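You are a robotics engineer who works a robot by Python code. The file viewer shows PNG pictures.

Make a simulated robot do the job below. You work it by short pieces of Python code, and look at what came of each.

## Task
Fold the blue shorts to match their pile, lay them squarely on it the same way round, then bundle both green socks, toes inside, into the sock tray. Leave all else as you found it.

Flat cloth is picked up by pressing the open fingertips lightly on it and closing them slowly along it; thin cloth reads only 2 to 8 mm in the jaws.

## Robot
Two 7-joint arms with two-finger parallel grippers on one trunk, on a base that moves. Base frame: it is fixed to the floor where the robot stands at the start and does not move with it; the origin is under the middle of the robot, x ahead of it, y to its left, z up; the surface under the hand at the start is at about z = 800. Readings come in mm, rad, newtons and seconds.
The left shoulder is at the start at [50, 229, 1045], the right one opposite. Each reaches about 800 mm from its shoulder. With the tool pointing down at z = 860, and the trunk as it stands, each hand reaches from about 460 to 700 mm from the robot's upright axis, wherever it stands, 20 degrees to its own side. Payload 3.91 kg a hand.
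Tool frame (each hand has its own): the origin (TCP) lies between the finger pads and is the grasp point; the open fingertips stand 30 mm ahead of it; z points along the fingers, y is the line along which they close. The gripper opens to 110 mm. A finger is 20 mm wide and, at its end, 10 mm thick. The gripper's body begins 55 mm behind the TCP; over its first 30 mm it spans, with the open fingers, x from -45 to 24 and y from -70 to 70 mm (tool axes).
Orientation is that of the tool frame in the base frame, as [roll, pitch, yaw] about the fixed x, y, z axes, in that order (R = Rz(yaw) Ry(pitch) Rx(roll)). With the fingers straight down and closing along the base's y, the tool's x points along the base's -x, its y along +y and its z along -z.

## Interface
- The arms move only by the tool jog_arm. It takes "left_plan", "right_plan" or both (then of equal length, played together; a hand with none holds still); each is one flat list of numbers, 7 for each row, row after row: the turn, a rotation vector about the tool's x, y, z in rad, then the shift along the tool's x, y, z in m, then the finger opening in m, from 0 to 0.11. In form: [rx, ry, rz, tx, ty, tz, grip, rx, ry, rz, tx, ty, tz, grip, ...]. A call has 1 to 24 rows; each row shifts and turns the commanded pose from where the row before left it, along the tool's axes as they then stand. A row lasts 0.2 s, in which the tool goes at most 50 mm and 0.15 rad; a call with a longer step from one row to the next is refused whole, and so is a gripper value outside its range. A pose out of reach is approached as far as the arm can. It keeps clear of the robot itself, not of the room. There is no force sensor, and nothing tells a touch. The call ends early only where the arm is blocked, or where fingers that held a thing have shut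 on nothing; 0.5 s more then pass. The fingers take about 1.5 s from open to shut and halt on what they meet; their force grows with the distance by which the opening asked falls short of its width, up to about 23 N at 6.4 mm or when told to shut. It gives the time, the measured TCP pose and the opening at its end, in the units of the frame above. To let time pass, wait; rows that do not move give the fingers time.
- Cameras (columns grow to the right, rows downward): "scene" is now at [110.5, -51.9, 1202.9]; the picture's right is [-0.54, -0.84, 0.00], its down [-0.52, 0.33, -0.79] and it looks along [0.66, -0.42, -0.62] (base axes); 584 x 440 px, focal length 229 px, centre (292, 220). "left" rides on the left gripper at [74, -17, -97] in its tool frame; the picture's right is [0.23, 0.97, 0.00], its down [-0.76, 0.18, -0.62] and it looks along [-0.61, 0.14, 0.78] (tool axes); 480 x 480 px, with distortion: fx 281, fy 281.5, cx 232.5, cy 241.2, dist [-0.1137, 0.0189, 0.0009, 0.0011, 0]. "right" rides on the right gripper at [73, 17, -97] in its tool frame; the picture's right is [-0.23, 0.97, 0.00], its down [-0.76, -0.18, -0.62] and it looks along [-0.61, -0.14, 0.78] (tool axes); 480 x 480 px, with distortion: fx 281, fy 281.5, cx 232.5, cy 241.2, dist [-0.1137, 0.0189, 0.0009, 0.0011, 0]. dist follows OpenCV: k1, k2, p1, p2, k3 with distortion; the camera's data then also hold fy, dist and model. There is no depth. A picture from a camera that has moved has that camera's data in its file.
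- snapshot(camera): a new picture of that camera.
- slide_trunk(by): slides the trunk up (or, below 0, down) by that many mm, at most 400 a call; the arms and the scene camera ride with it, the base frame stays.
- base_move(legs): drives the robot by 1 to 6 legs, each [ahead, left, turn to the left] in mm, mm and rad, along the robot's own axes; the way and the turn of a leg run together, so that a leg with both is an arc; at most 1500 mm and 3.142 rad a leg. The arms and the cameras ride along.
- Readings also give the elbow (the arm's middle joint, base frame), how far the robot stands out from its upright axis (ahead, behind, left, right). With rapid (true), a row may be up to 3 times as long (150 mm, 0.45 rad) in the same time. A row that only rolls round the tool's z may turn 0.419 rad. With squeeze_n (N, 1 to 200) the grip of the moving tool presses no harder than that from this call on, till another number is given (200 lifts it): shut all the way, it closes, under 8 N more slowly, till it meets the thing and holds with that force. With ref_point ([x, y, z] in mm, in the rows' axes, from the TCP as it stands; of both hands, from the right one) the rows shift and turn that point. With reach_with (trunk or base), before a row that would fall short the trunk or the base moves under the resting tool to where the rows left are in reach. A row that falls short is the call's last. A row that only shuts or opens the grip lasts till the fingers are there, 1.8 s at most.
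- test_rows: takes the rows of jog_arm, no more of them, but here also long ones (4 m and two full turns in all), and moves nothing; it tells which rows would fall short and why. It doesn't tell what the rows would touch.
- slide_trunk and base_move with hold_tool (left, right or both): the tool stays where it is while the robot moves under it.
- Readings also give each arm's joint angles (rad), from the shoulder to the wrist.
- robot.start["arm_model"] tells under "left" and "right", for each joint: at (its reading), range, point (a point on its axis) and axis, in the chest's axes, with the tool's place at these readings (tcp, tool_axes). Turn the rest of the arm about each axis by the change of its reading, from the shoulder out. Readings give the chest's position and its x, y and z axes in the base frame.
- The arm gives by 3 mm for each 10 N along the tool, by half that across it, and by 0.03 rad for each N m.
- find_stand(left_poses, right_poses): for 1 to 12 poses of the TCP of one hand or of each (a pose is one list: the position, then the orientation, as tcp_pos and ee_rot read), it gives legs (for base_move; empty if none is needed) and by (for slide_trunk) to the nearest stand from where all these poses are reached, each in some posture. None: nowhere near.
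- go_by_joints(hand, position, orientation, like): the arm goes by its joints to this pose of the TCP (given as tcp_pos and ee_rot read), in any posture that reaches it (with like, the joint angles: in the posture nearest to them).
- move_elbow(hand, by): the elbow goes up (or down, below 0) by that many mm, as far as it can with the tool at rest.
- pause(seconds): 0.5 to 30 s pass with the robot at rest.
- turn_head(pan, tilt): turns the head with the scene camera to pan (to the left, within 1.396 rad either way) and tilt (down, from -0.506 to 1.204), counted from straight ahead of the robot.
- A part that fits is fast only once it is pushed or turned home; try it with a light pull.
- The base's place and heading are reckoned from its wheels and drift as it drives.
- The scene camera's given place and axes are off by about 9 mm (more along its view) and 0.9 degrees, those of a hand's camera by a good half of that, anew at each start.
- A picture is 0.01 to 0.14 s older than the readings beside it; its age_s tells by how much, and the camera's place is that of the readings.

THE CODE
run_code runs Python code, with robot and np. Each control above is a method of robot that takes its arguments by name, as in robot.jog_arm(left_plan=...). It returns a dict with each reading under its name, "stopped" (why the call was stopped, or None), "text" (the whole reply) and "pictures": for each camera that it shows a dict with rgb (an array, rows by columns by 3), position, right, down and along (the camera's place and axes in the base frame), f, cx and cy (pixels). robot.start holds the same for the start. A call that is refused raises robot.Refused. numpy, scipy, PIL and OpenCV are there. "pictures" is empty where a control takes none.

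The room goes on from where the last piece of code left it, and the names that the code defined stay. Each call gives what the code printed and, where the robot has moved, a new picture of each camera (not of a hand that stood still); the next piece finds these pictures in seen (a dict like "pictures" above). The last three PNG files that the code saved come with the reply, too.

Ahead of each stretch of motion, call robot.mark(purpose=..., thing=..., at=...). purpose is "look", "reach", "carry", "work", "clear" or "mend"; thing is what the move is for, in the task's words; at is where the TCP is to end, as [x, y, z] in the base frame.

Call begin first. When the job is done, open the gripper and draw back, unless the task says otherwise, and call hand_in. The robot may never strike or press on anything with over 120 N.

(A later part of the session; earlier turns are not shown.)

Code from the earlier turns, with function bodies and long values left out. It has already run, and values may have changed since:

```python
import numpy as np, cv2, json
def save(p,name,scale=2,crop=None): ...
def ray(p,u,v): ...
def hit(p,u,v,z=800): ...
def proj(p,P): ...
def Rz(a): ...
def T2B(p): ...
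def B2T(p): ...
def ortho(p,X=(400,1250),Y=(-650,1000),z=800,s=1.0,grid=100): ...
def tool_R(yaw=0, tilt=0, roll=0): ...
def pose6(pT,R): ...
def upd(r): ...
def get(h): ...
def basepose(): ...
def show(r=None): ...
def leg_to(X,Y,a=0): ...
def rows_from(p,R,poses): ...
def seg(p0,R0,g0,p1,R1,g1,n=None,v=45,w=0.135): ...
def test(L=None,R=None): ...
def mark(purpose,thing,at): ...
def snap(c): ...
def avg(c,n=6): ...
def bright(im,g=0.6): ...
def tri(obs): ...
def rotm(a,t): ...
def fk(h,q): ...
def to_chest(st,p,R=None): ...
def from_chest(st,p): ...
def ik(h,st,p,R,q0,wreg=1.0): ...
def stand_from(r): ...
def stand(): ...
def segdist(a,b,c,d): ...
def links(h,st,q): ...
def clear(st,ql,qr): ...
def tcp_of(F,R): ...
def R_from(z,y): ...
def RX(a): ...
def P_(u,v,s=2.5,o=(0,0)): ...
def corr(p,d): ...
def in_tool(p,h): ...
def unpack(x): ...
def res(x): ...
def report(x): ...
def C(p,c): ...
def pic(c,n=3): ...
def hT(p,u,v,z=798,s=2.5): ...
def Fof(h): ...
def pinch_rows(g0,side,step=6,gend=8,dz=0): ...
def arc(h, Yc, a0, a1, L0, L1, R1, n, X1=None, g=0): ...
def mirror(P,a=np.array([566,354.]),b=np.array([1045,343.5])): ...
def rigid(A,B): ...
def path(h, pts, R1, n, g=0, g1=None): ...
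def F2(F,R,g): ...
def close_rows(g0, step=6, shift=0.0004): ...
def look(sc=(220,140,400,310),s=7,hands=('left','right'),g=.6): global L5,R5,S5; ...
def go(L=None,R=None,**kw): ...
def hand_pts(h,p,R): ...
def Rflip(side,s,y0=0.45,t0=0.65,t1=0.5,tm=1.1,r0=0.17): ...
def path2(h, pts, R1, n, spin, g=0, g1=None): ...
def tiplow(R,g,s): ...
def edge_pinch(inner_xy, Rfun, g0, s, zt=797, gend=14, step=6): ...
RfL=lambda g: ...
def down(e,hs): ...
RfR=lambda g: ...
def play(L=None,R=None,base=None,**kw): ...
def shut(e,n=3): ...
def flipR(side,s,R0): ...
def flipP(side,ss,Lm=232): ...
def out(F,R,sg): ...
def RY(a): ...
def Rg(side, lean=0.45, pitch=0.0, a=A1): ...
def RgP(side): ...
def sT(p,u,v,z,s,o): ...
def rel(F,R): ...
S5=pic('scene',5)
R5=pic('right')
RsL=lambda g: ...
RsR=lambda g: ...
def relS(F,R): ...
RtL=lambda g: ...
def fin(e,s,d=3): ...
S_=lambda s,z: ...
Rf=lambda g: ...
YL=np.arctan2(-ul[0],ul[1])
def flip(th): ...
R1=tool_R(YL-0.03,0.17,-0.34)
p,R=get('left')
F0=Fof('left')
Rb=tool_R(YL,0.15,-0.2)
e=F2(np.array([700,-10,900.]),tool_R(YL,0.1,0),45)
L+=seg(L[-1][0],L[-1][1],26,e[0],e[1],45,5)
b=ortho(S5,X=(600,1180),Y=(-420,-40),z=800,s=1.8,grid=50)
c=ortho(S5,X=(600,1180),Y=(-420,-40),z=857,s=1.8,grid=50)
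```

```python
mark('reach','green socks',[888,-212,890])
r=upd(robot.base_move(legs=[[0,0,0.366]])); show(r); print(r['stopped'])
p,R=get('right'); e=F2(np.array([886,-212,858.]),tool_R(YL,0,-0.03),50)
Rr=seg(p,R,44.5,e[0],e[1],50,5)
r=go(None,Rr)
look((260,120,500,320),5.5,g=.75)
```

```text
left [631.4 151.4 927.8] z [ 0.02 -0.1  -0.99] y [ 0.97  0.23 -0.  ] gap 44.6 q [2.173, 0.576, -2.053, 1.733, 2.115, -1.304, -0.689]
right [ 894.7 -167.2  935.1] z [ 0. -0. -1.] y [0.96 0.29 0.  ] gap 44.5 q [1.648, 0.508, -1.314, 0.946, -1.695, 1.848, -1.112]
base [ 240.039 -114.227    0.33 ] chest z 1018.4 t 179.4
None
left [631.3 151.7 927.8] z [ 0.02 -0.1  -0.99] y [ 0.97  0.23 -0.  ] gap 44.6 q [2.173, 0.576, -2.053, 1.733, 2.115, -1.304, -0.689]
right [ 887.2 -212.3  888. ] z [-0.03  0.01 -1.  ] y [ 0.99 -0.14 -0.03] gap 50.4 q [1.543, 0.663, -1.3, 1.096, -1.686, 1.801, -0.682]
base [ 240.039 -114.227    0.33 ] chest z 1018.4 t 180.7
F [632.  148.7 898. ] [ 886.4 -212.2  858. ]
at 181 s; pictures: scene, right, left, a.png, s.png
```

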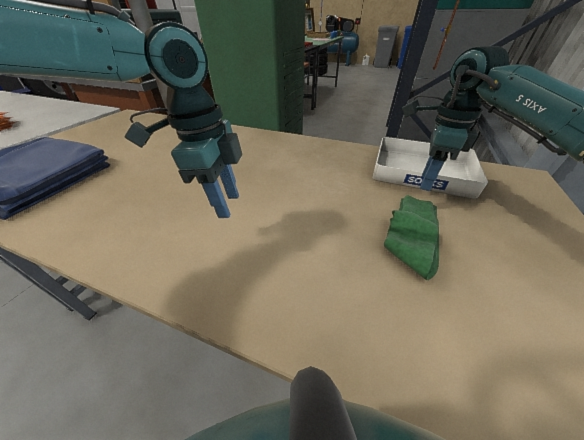

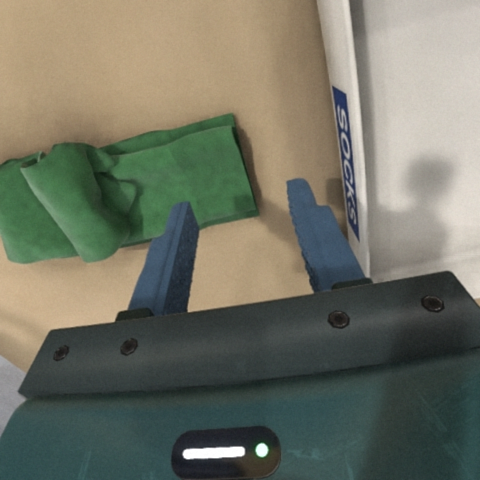

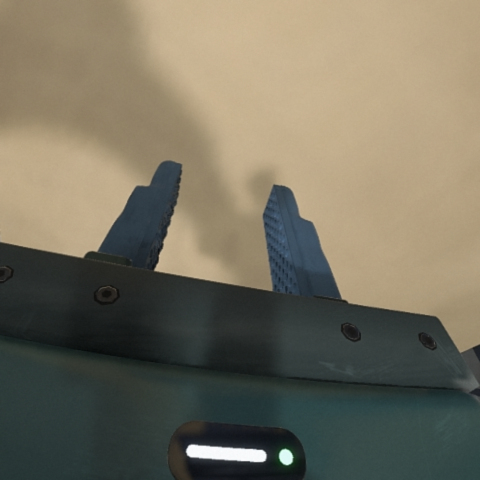

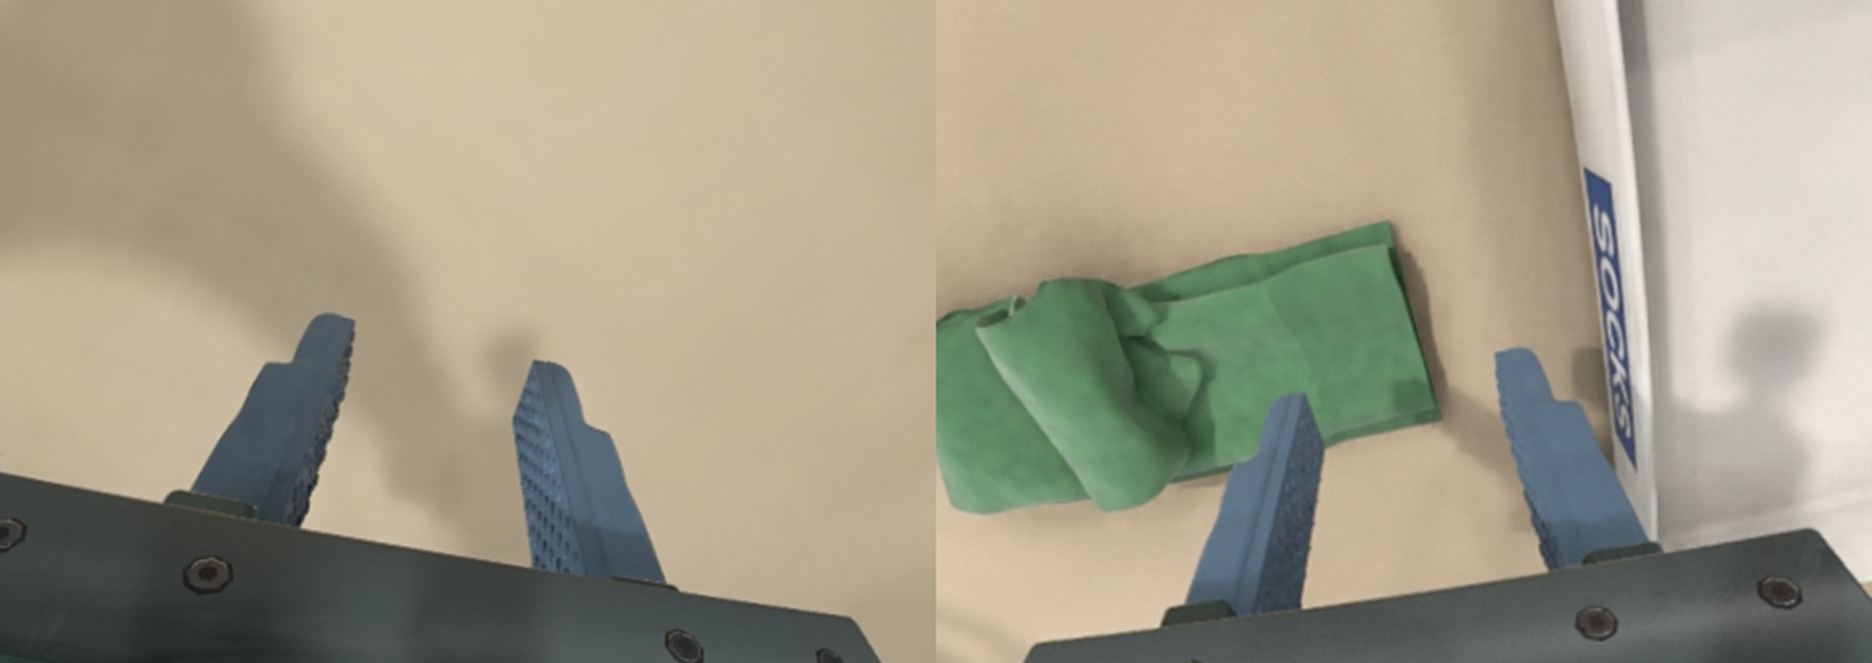

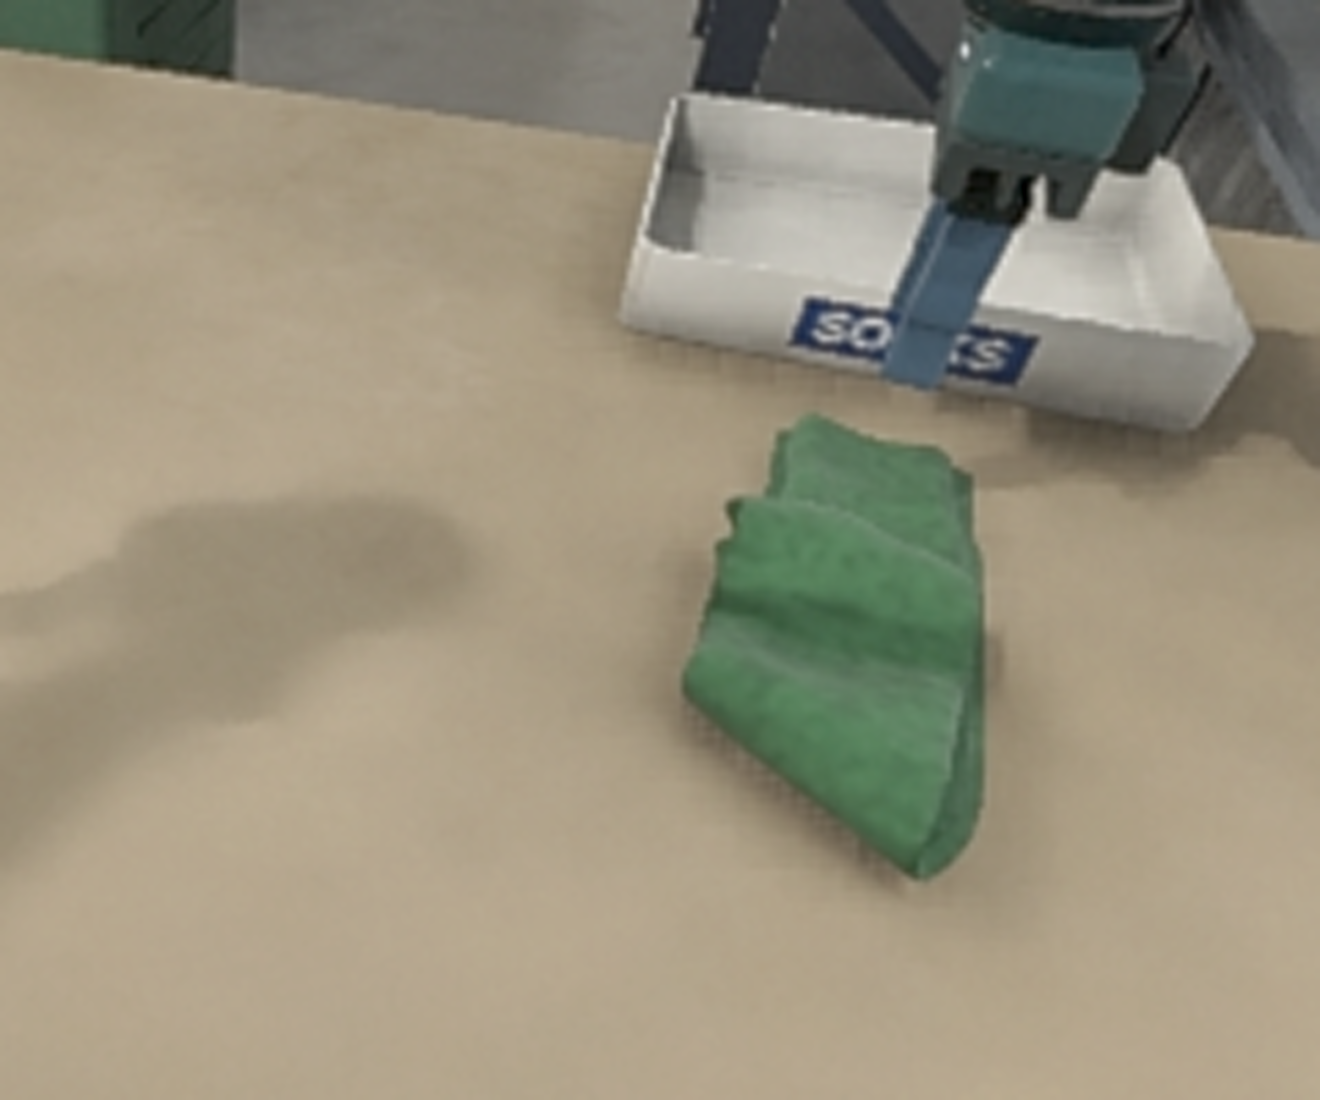

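```python
a=ortho(R5,X=(620,980),Y=(-320,-80),z=800,s=3,grid=50); b=ortho(S5,X=(620,980),Y=(-320,-80),z=800,s=3,grid=50)
save(np.hstack([bright(a,.8),bright(b,.8)]),'a.png',1)
save(bright(R5['rgb'],.7),'s.png',5,(0,90,280,290))
print(B2T(R5['position']),B2T(S5['position']))
```

```text
[ 915.9638621  -137.13147052  986.88115211] [ 362.88328388  -66.03151432 1149.79574158]
at 181 s; pictures: a.png, s.png
```

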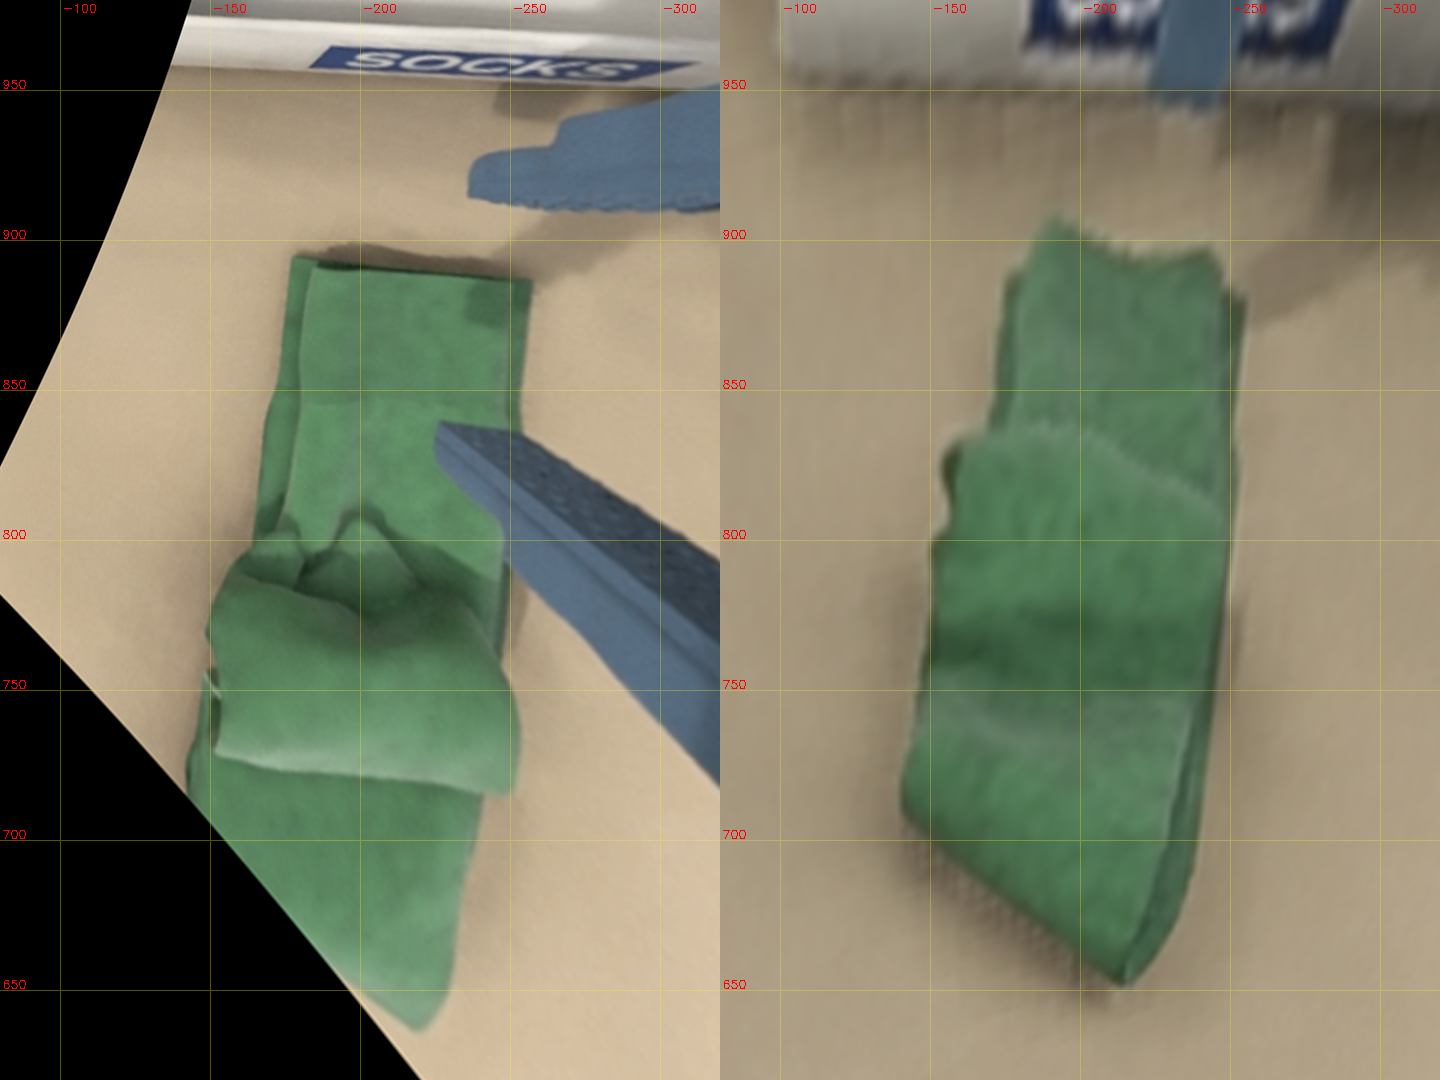

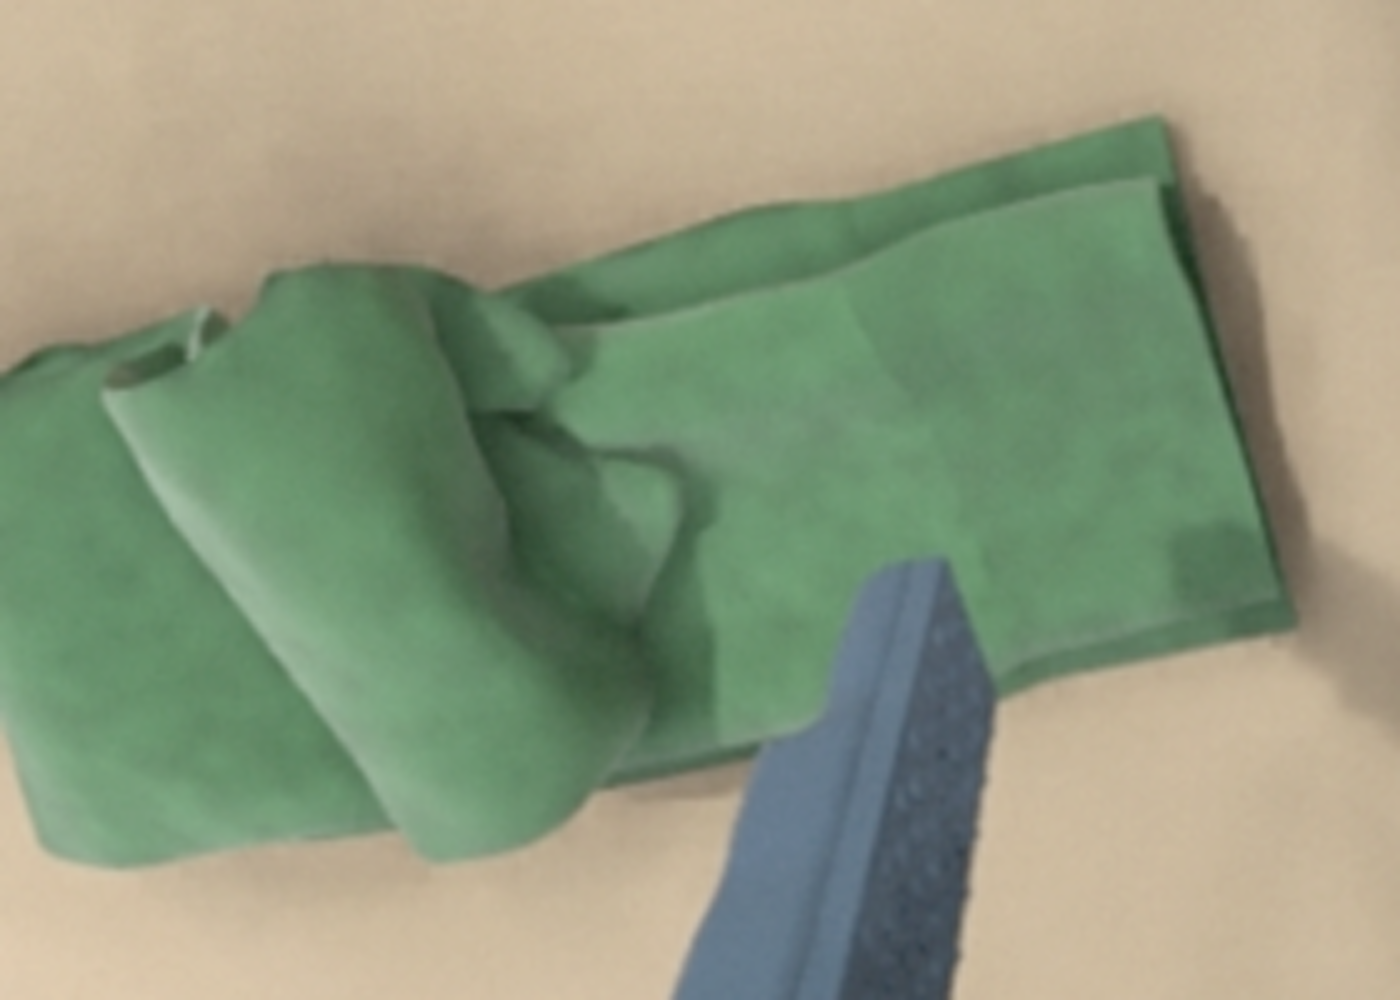

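```python
uc=np.array([0.995,-0.10]); YC=np.arctan2(-uc[0],uc[1]); C0=np.array([890.5,-216.5])
Rf=lambda g: tool_R(YC,0,-np.arcsin(1.6/(g+10)))
ER=edge_pinch(C0-25*uc,Rf,38,1,zt=795.2,gend=14)
p,R=get('right'); top=down(ER[0],[22])[0]
Rr=seg(p,R,50,top[0],top[1],38,3)+down(ER[0],[10,3,0])+ER+fin(ER[-1],1,d=4)
print(test(None,Rr))
mark('reach','green socks',Rr[-1][0])
r=go(None,Rr); cmdR=Rr[-1]
look((260,120,500,320),5.5,g=.75)
```

```text
every row is in reach
left [631.  151.8 928. ] z [ 0.02 -0.1  -0.99] y [ 0.97  0.23 -0.  ] gap 44.6 q [2.173, 0.576, -2.054, 1.733, 2.115, -1.304, -0.689]
right [ 871.8 -213.7  830.7] z [-0.07  0.01 -1.  ] y [ 0.99 -0.1  -0.07] gap 3.5 q [1.433, 0.703, -1.312, 1.169, -1.677, 1.724, -0.693]
base [ 240.039 -114.227    0.33 ] chest z 1018.4 t 183.6
F [631.7 148.7 898.2] [ 869.8 -213.3  800.8]
at 185 s; pictures: scene, right, a.png, s.png
```

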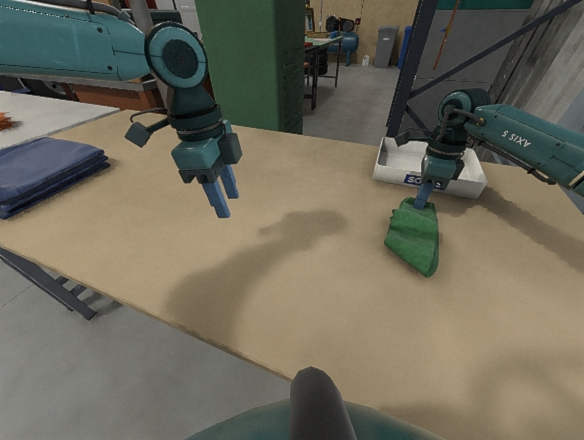

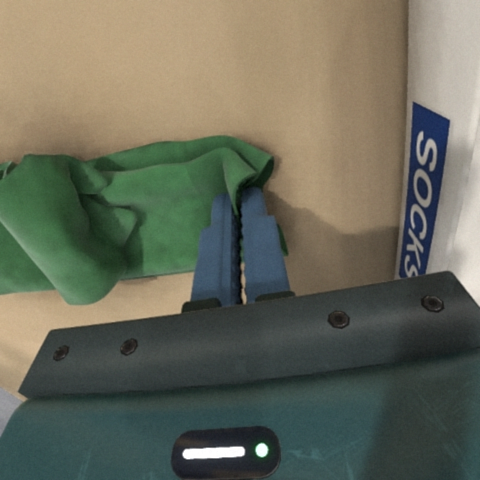

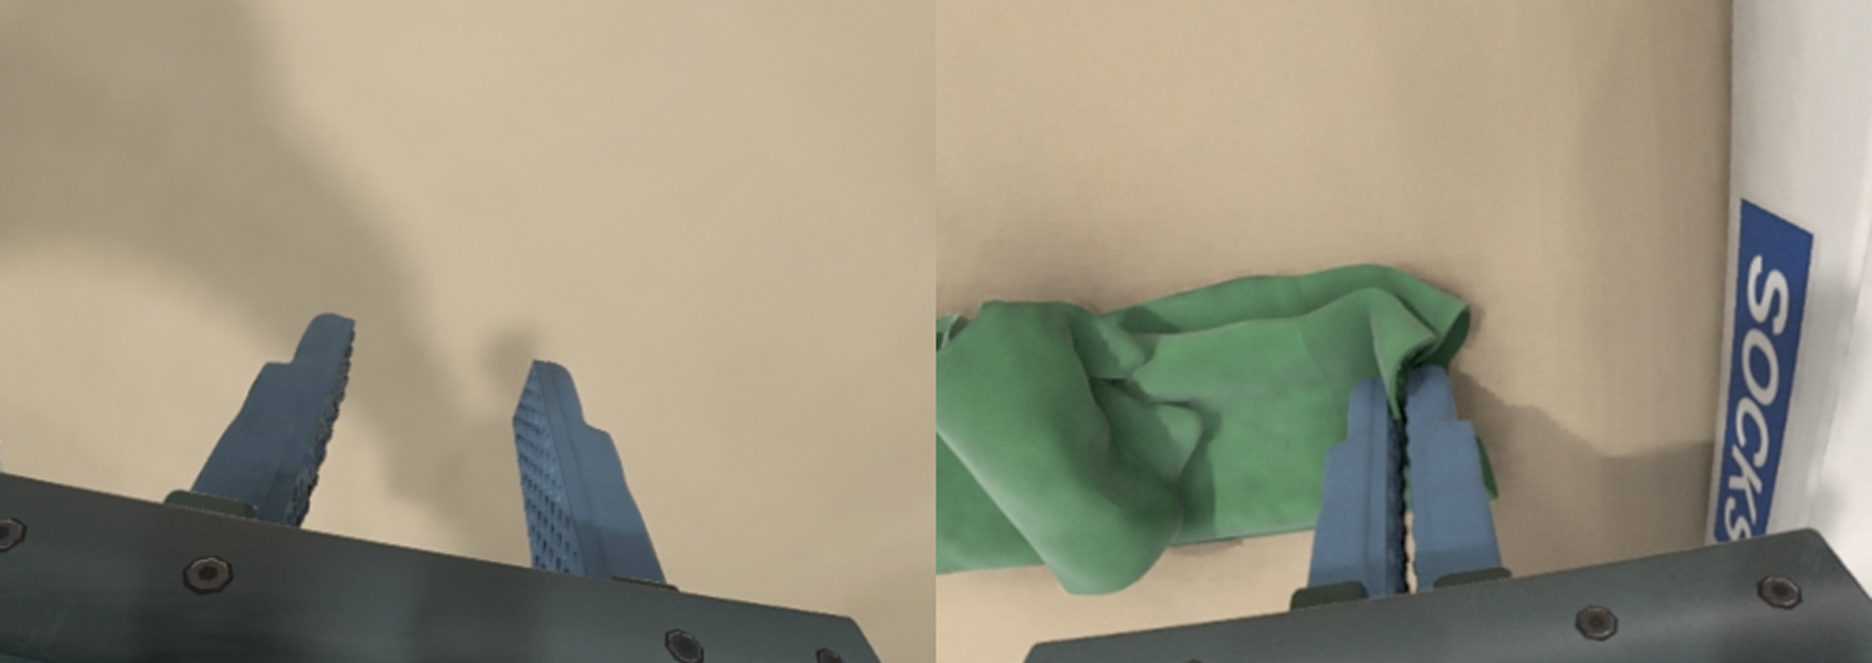

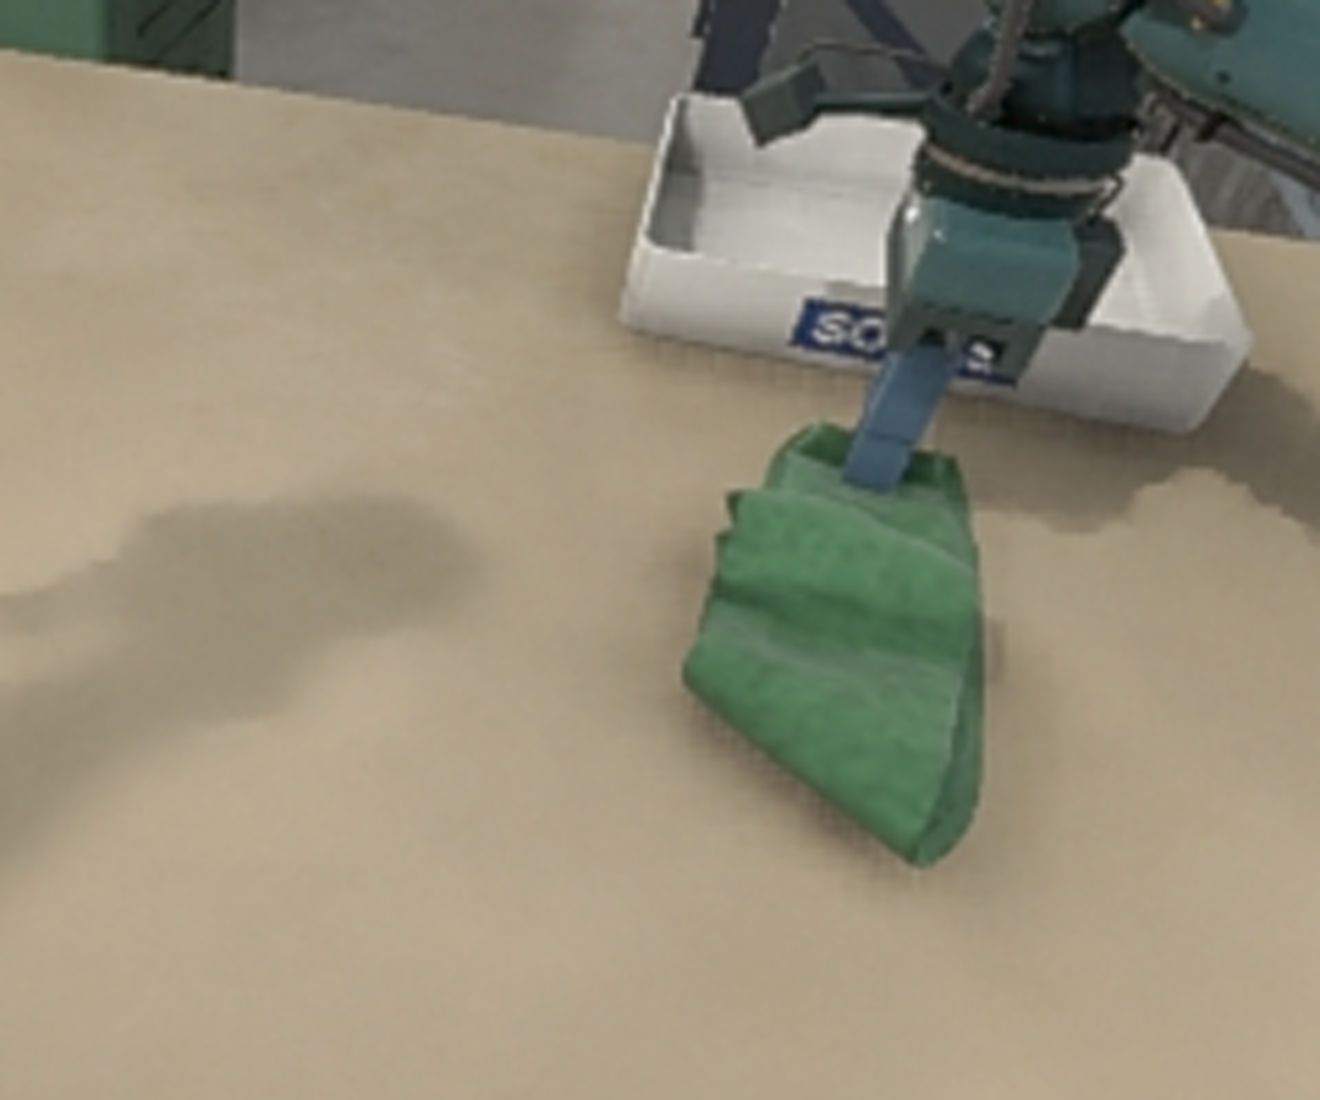

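```python
P3=np.array([870,-213.3])-108*uc
def flip3(th):
    t=th/np.pi; r_=108-10*np.sin(th)**2
    F=np.r_[P3+r_*np.cos(th)*uc, 800+r_*np.sin(th)]
    return F2(F,tool_R(YC,0,-0.07+0.62*t),0)
Rr=[flip3(th) for th in np.radians(np.arange(8,101,10.2))]
print(test(None,Rr+[F2(np.array([700,-195,850.]),tool_R(YC,0,0.45),0),F2(np.array([690,-194,822.]),tool_R(YC,0,0.58),0)]))
mark('work','green socks',Rr[-1][0])
r=play(None,Rr,base={'right':cmdR[:2]}); show(r); print(Fof('right'))
look((260,120,500,320),5.5,g=.75)
```

```text
every row is in reach
left [631.5 151.7 928.3] z [ 0.02 -0.1  -0.99] y [ 0.97  0.23 -0.  ] gap 44.6 q [2.171, 0.576, -2.054, 1.733, 2.115, -1.302, -0.689]
right [ 737.9 -200.1  926.7] z [ 0.26 -0.03 -0.96] y [ 0.96 -0.09  0.27] gap 3.4 q [1.578, 0.944, -1.271, 2.025, -1.707, 1.822, -0.119]
base [ 240.039 -114.227    0.33 ] chest z 1019.5 t 187.3
[ 745.82731877 -200.82297959  897.77564024]
at 188 s; pictures: scene, right, a.png, s.png
```

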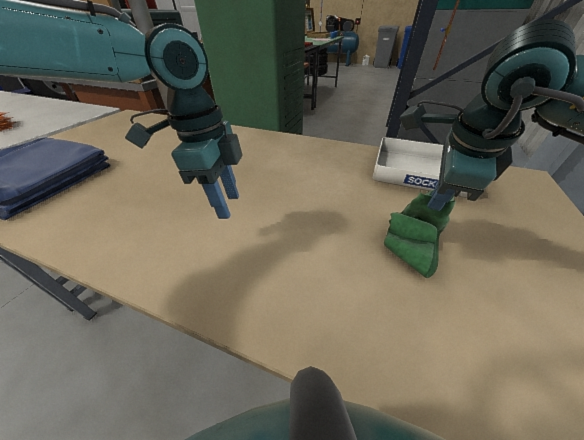

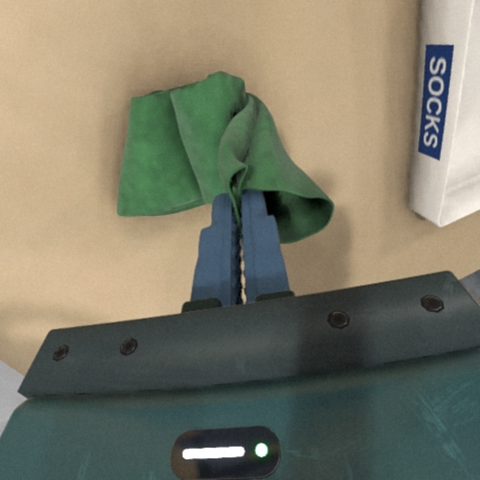

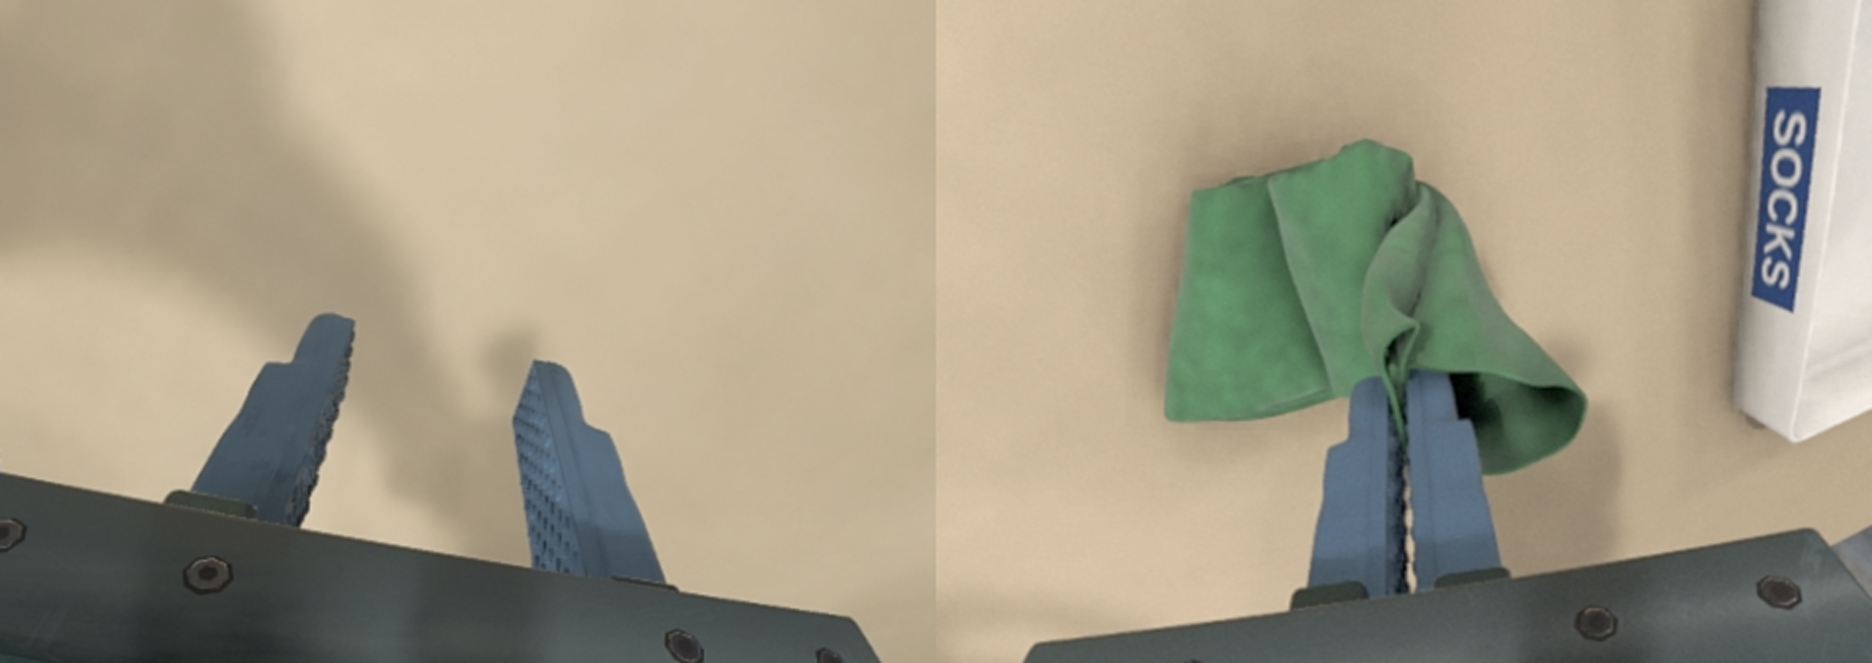

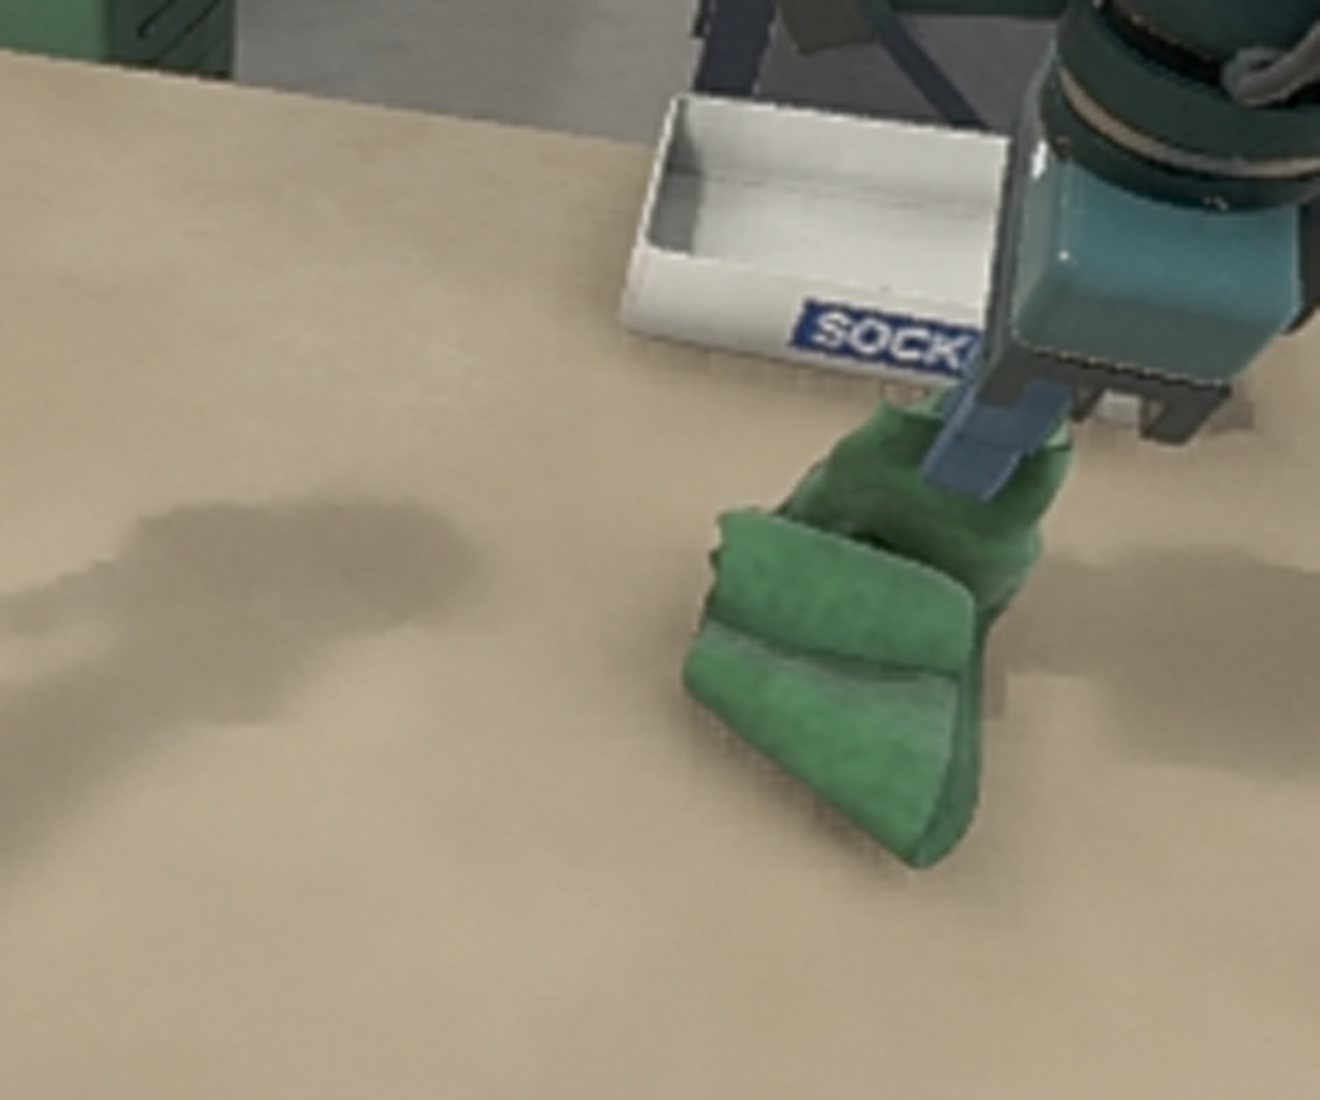

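```python
save(bright(R5['rgb'],.7),'s.png',5,(100,50,360,280))
a=ortho(R5,X=(620,900),Y=(-320,-100),z=815,s=3,grid=50); b=ortho(S5,X=(620,900),Y=(-320,-100),z=800,s=3,grid=50)
save(np.hstack([bright(a,.8),bright(b,.8)]),'a.png',1)
print(B2T(R5['position']))
```

```text
[ 735.07773627 -120.48127362 1025.82395477]
at 188 s; pictures: s.png, a.png
```

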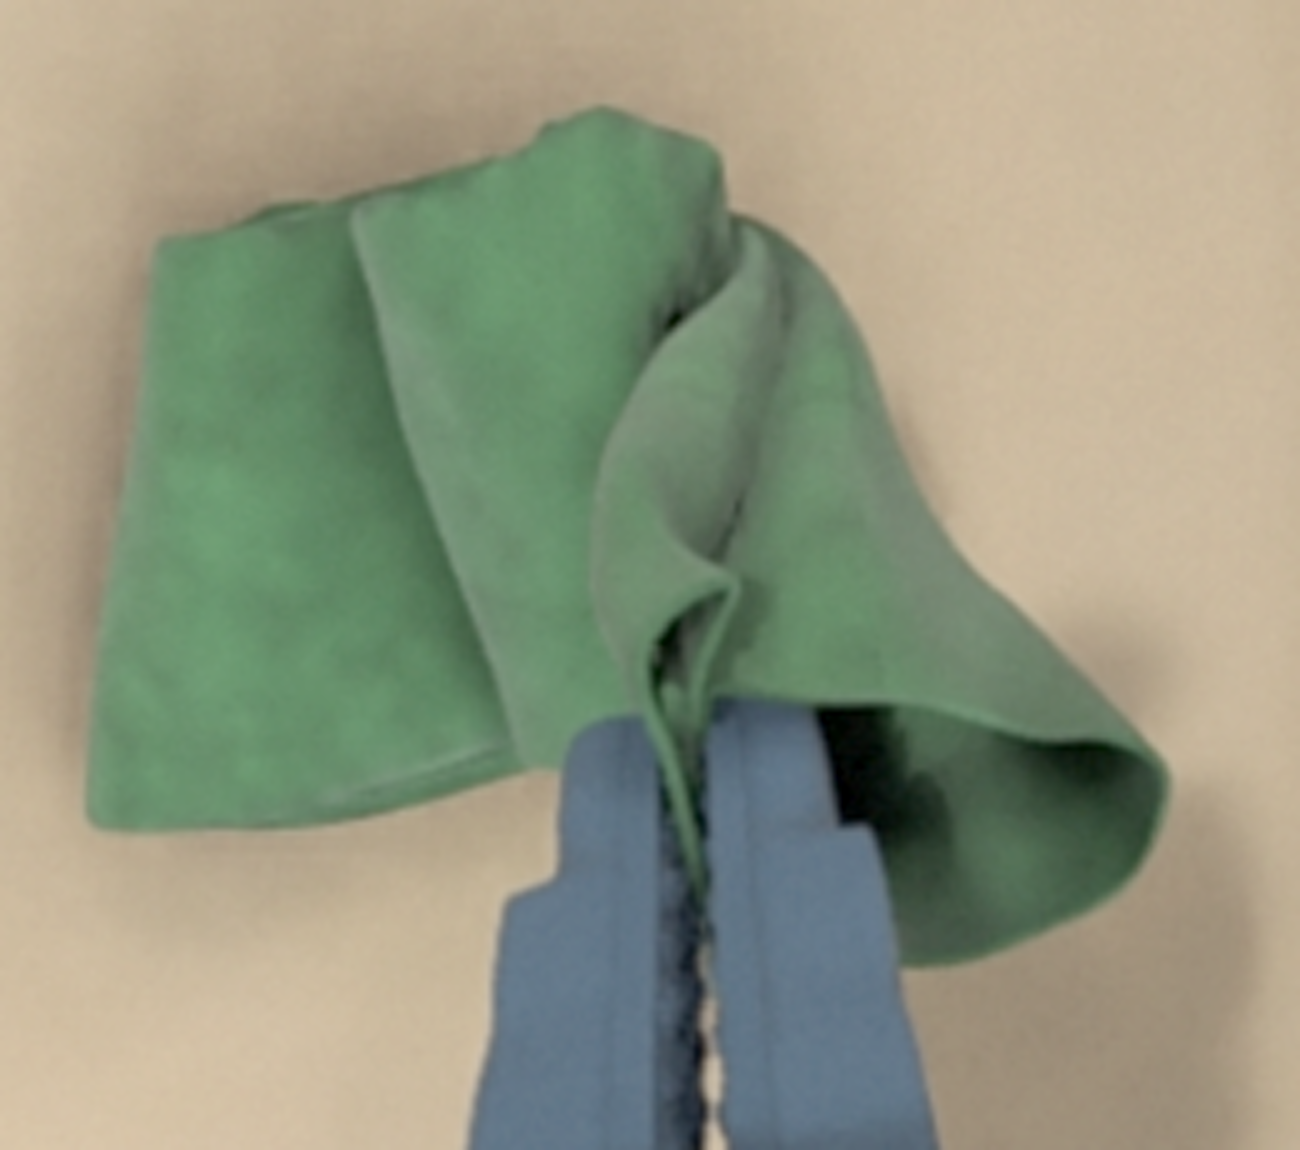

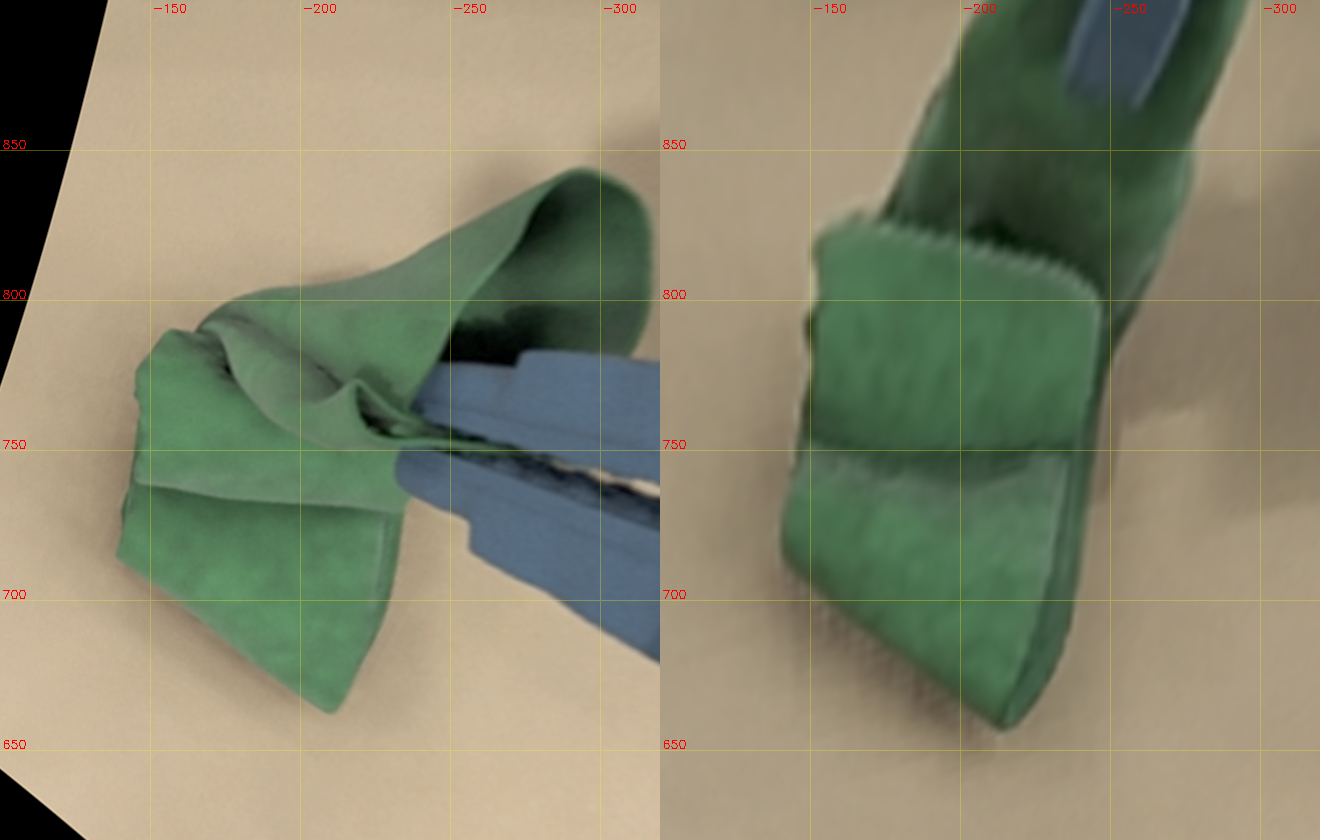

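```python
R1=tool_R(YC,0,0.58)
Rr=path('right',[(722,-197,881),(705,-194,856),(696,-192,826)],R1,8)
print(test(None,Rr))
mark('work','green socks',Rr[-1][0])
r=go(None,Rr)
look((260,120,500,320),5.5,g=.75)
```

```text
every row is in reach
left [631.3 151.7 927.9] z [ 0.02 -0.1  -0.99] y [ 0.97  0.23 -0.  ] gap 44.6 q [2.171, 0.576, -2.054, 1.735, 2.114, -1.302, -0.688]
right [ 679.5 -189.3  851. ] z [ 0.55 -0.06 -0.84] y [ 0.83 -0.08  0.55] gap 3.4 q [1.421, 0.932, -1.454, 2.424, -2.196, 1.812, 0.251]
base [ 240.039 -114.227    0.33 ] chest z 1019.5 t 189.6
F [632.  148.7 898.1] [ 695.9 -191.   825.9]
at 192 s; pictures: scene, right, a.png, s.png
```

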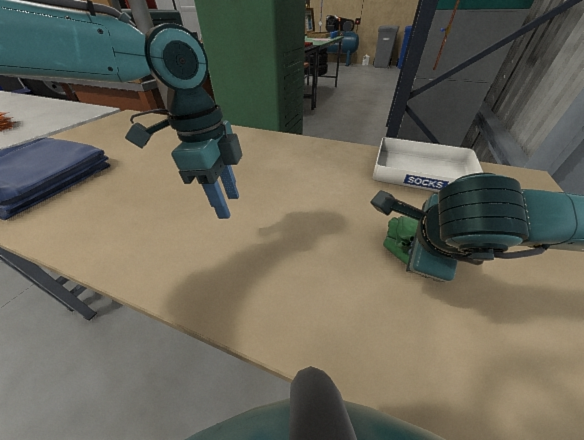

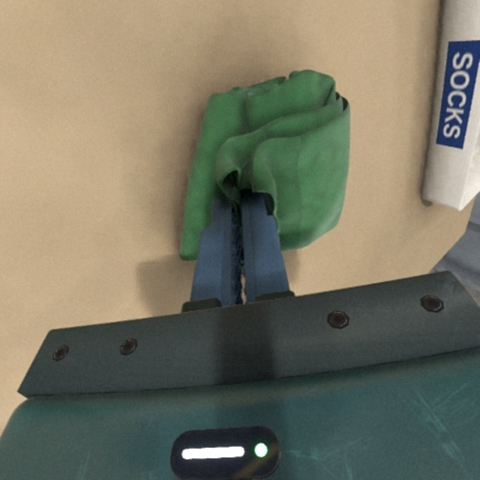

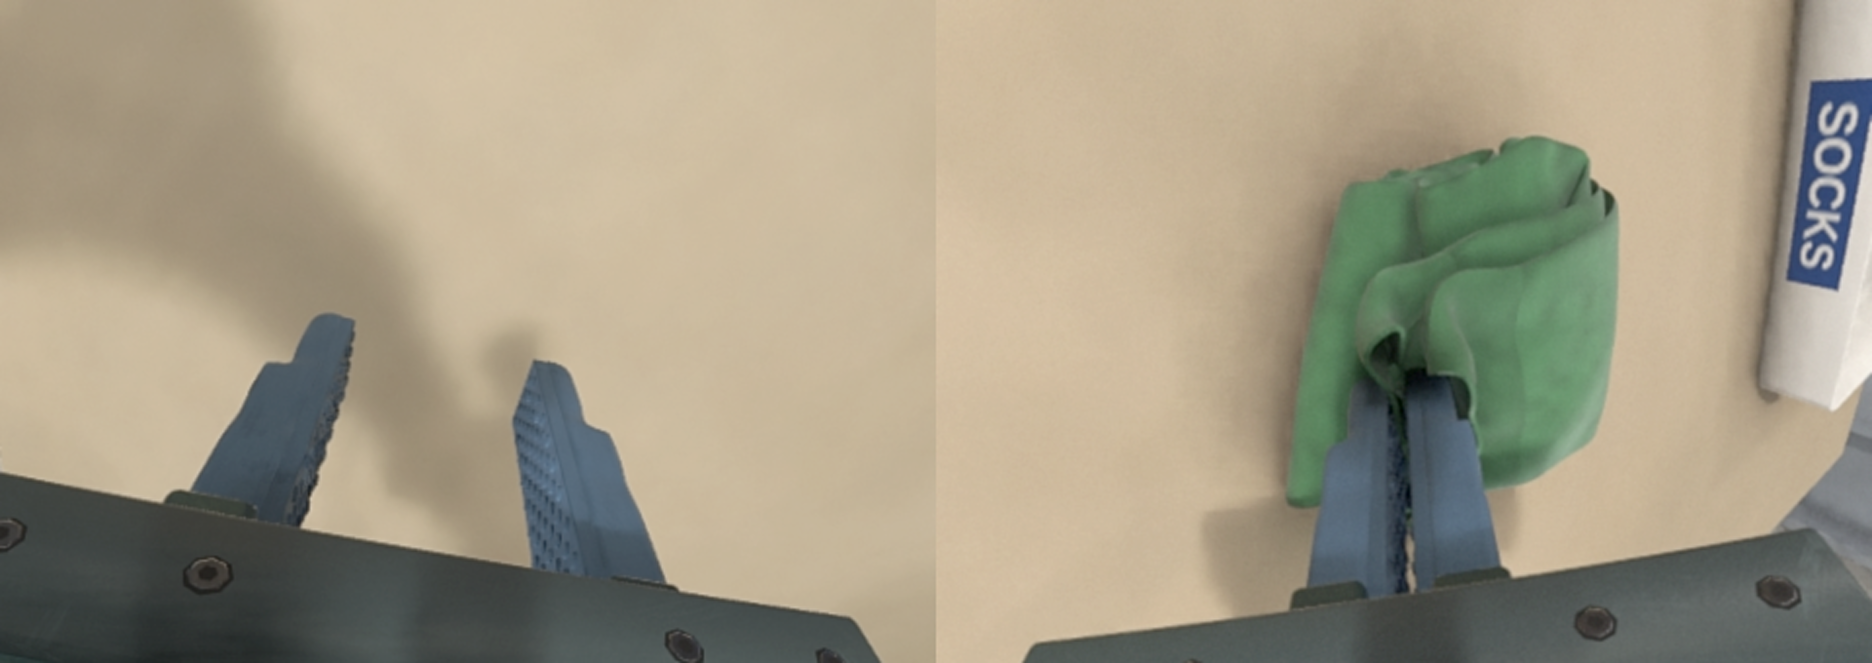

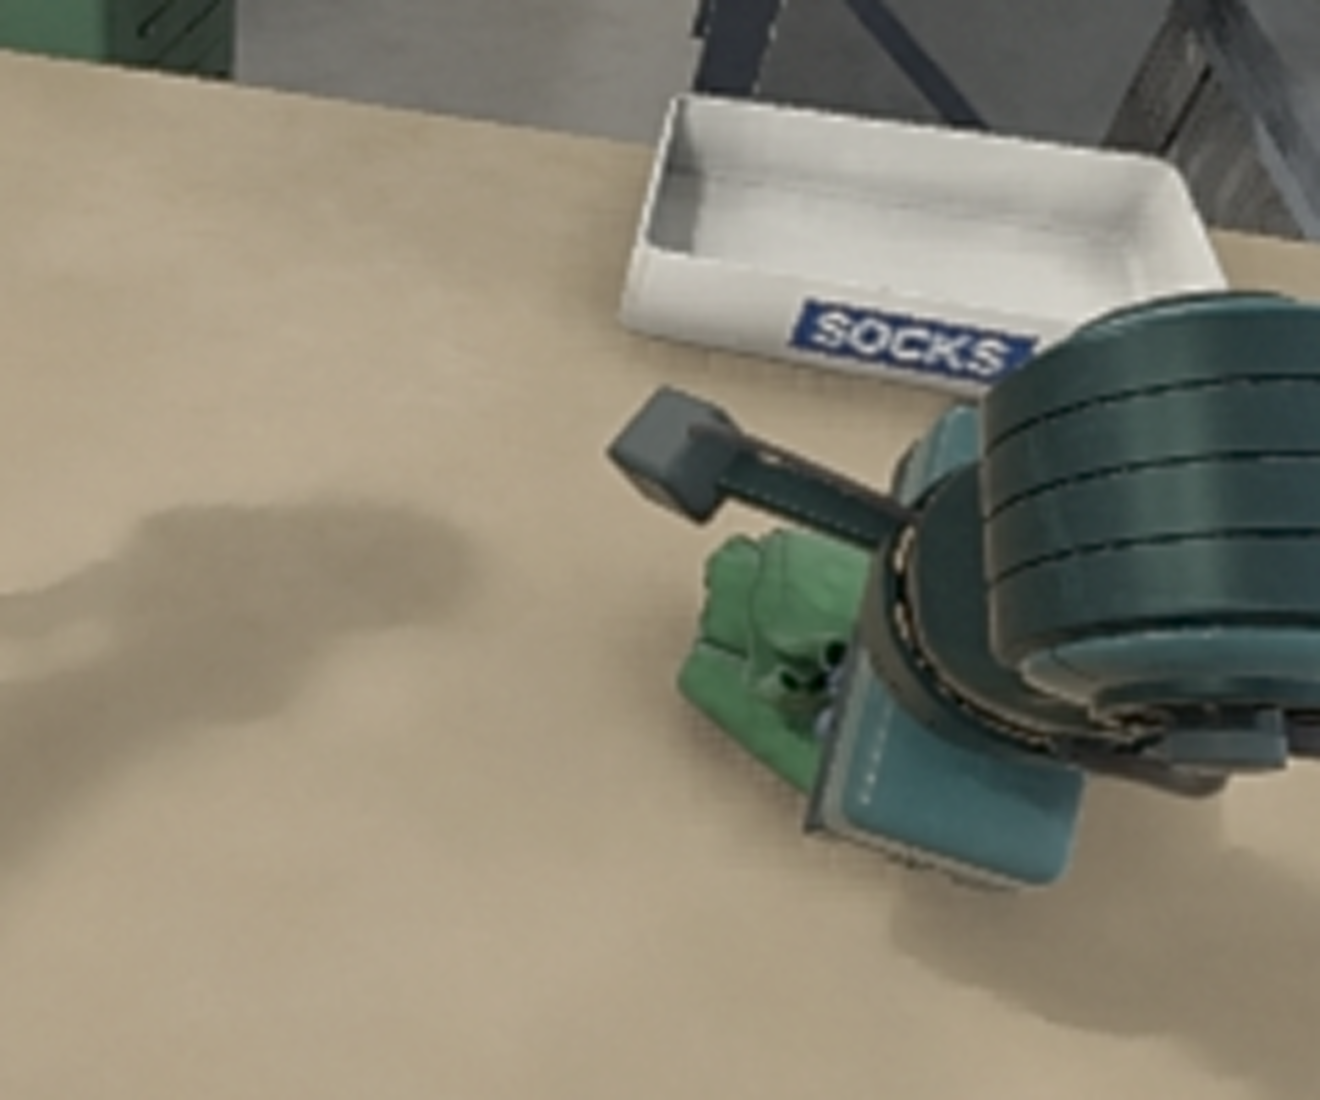

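```python
save(bright(R5['rgb'],.7),'s.png',5.5,(150,50,380,280))
a=ortho(R5,X=(620,860),Y=(-300,-100),z=825,s=4,grid=50)
save(bright(a,.8),'a.png',1)
print(B2T(R5['position']))
```

```text
[ 647.1076895  -106.85753698  941.62453591]
at 192 s; pictures: s.png, a.png
```

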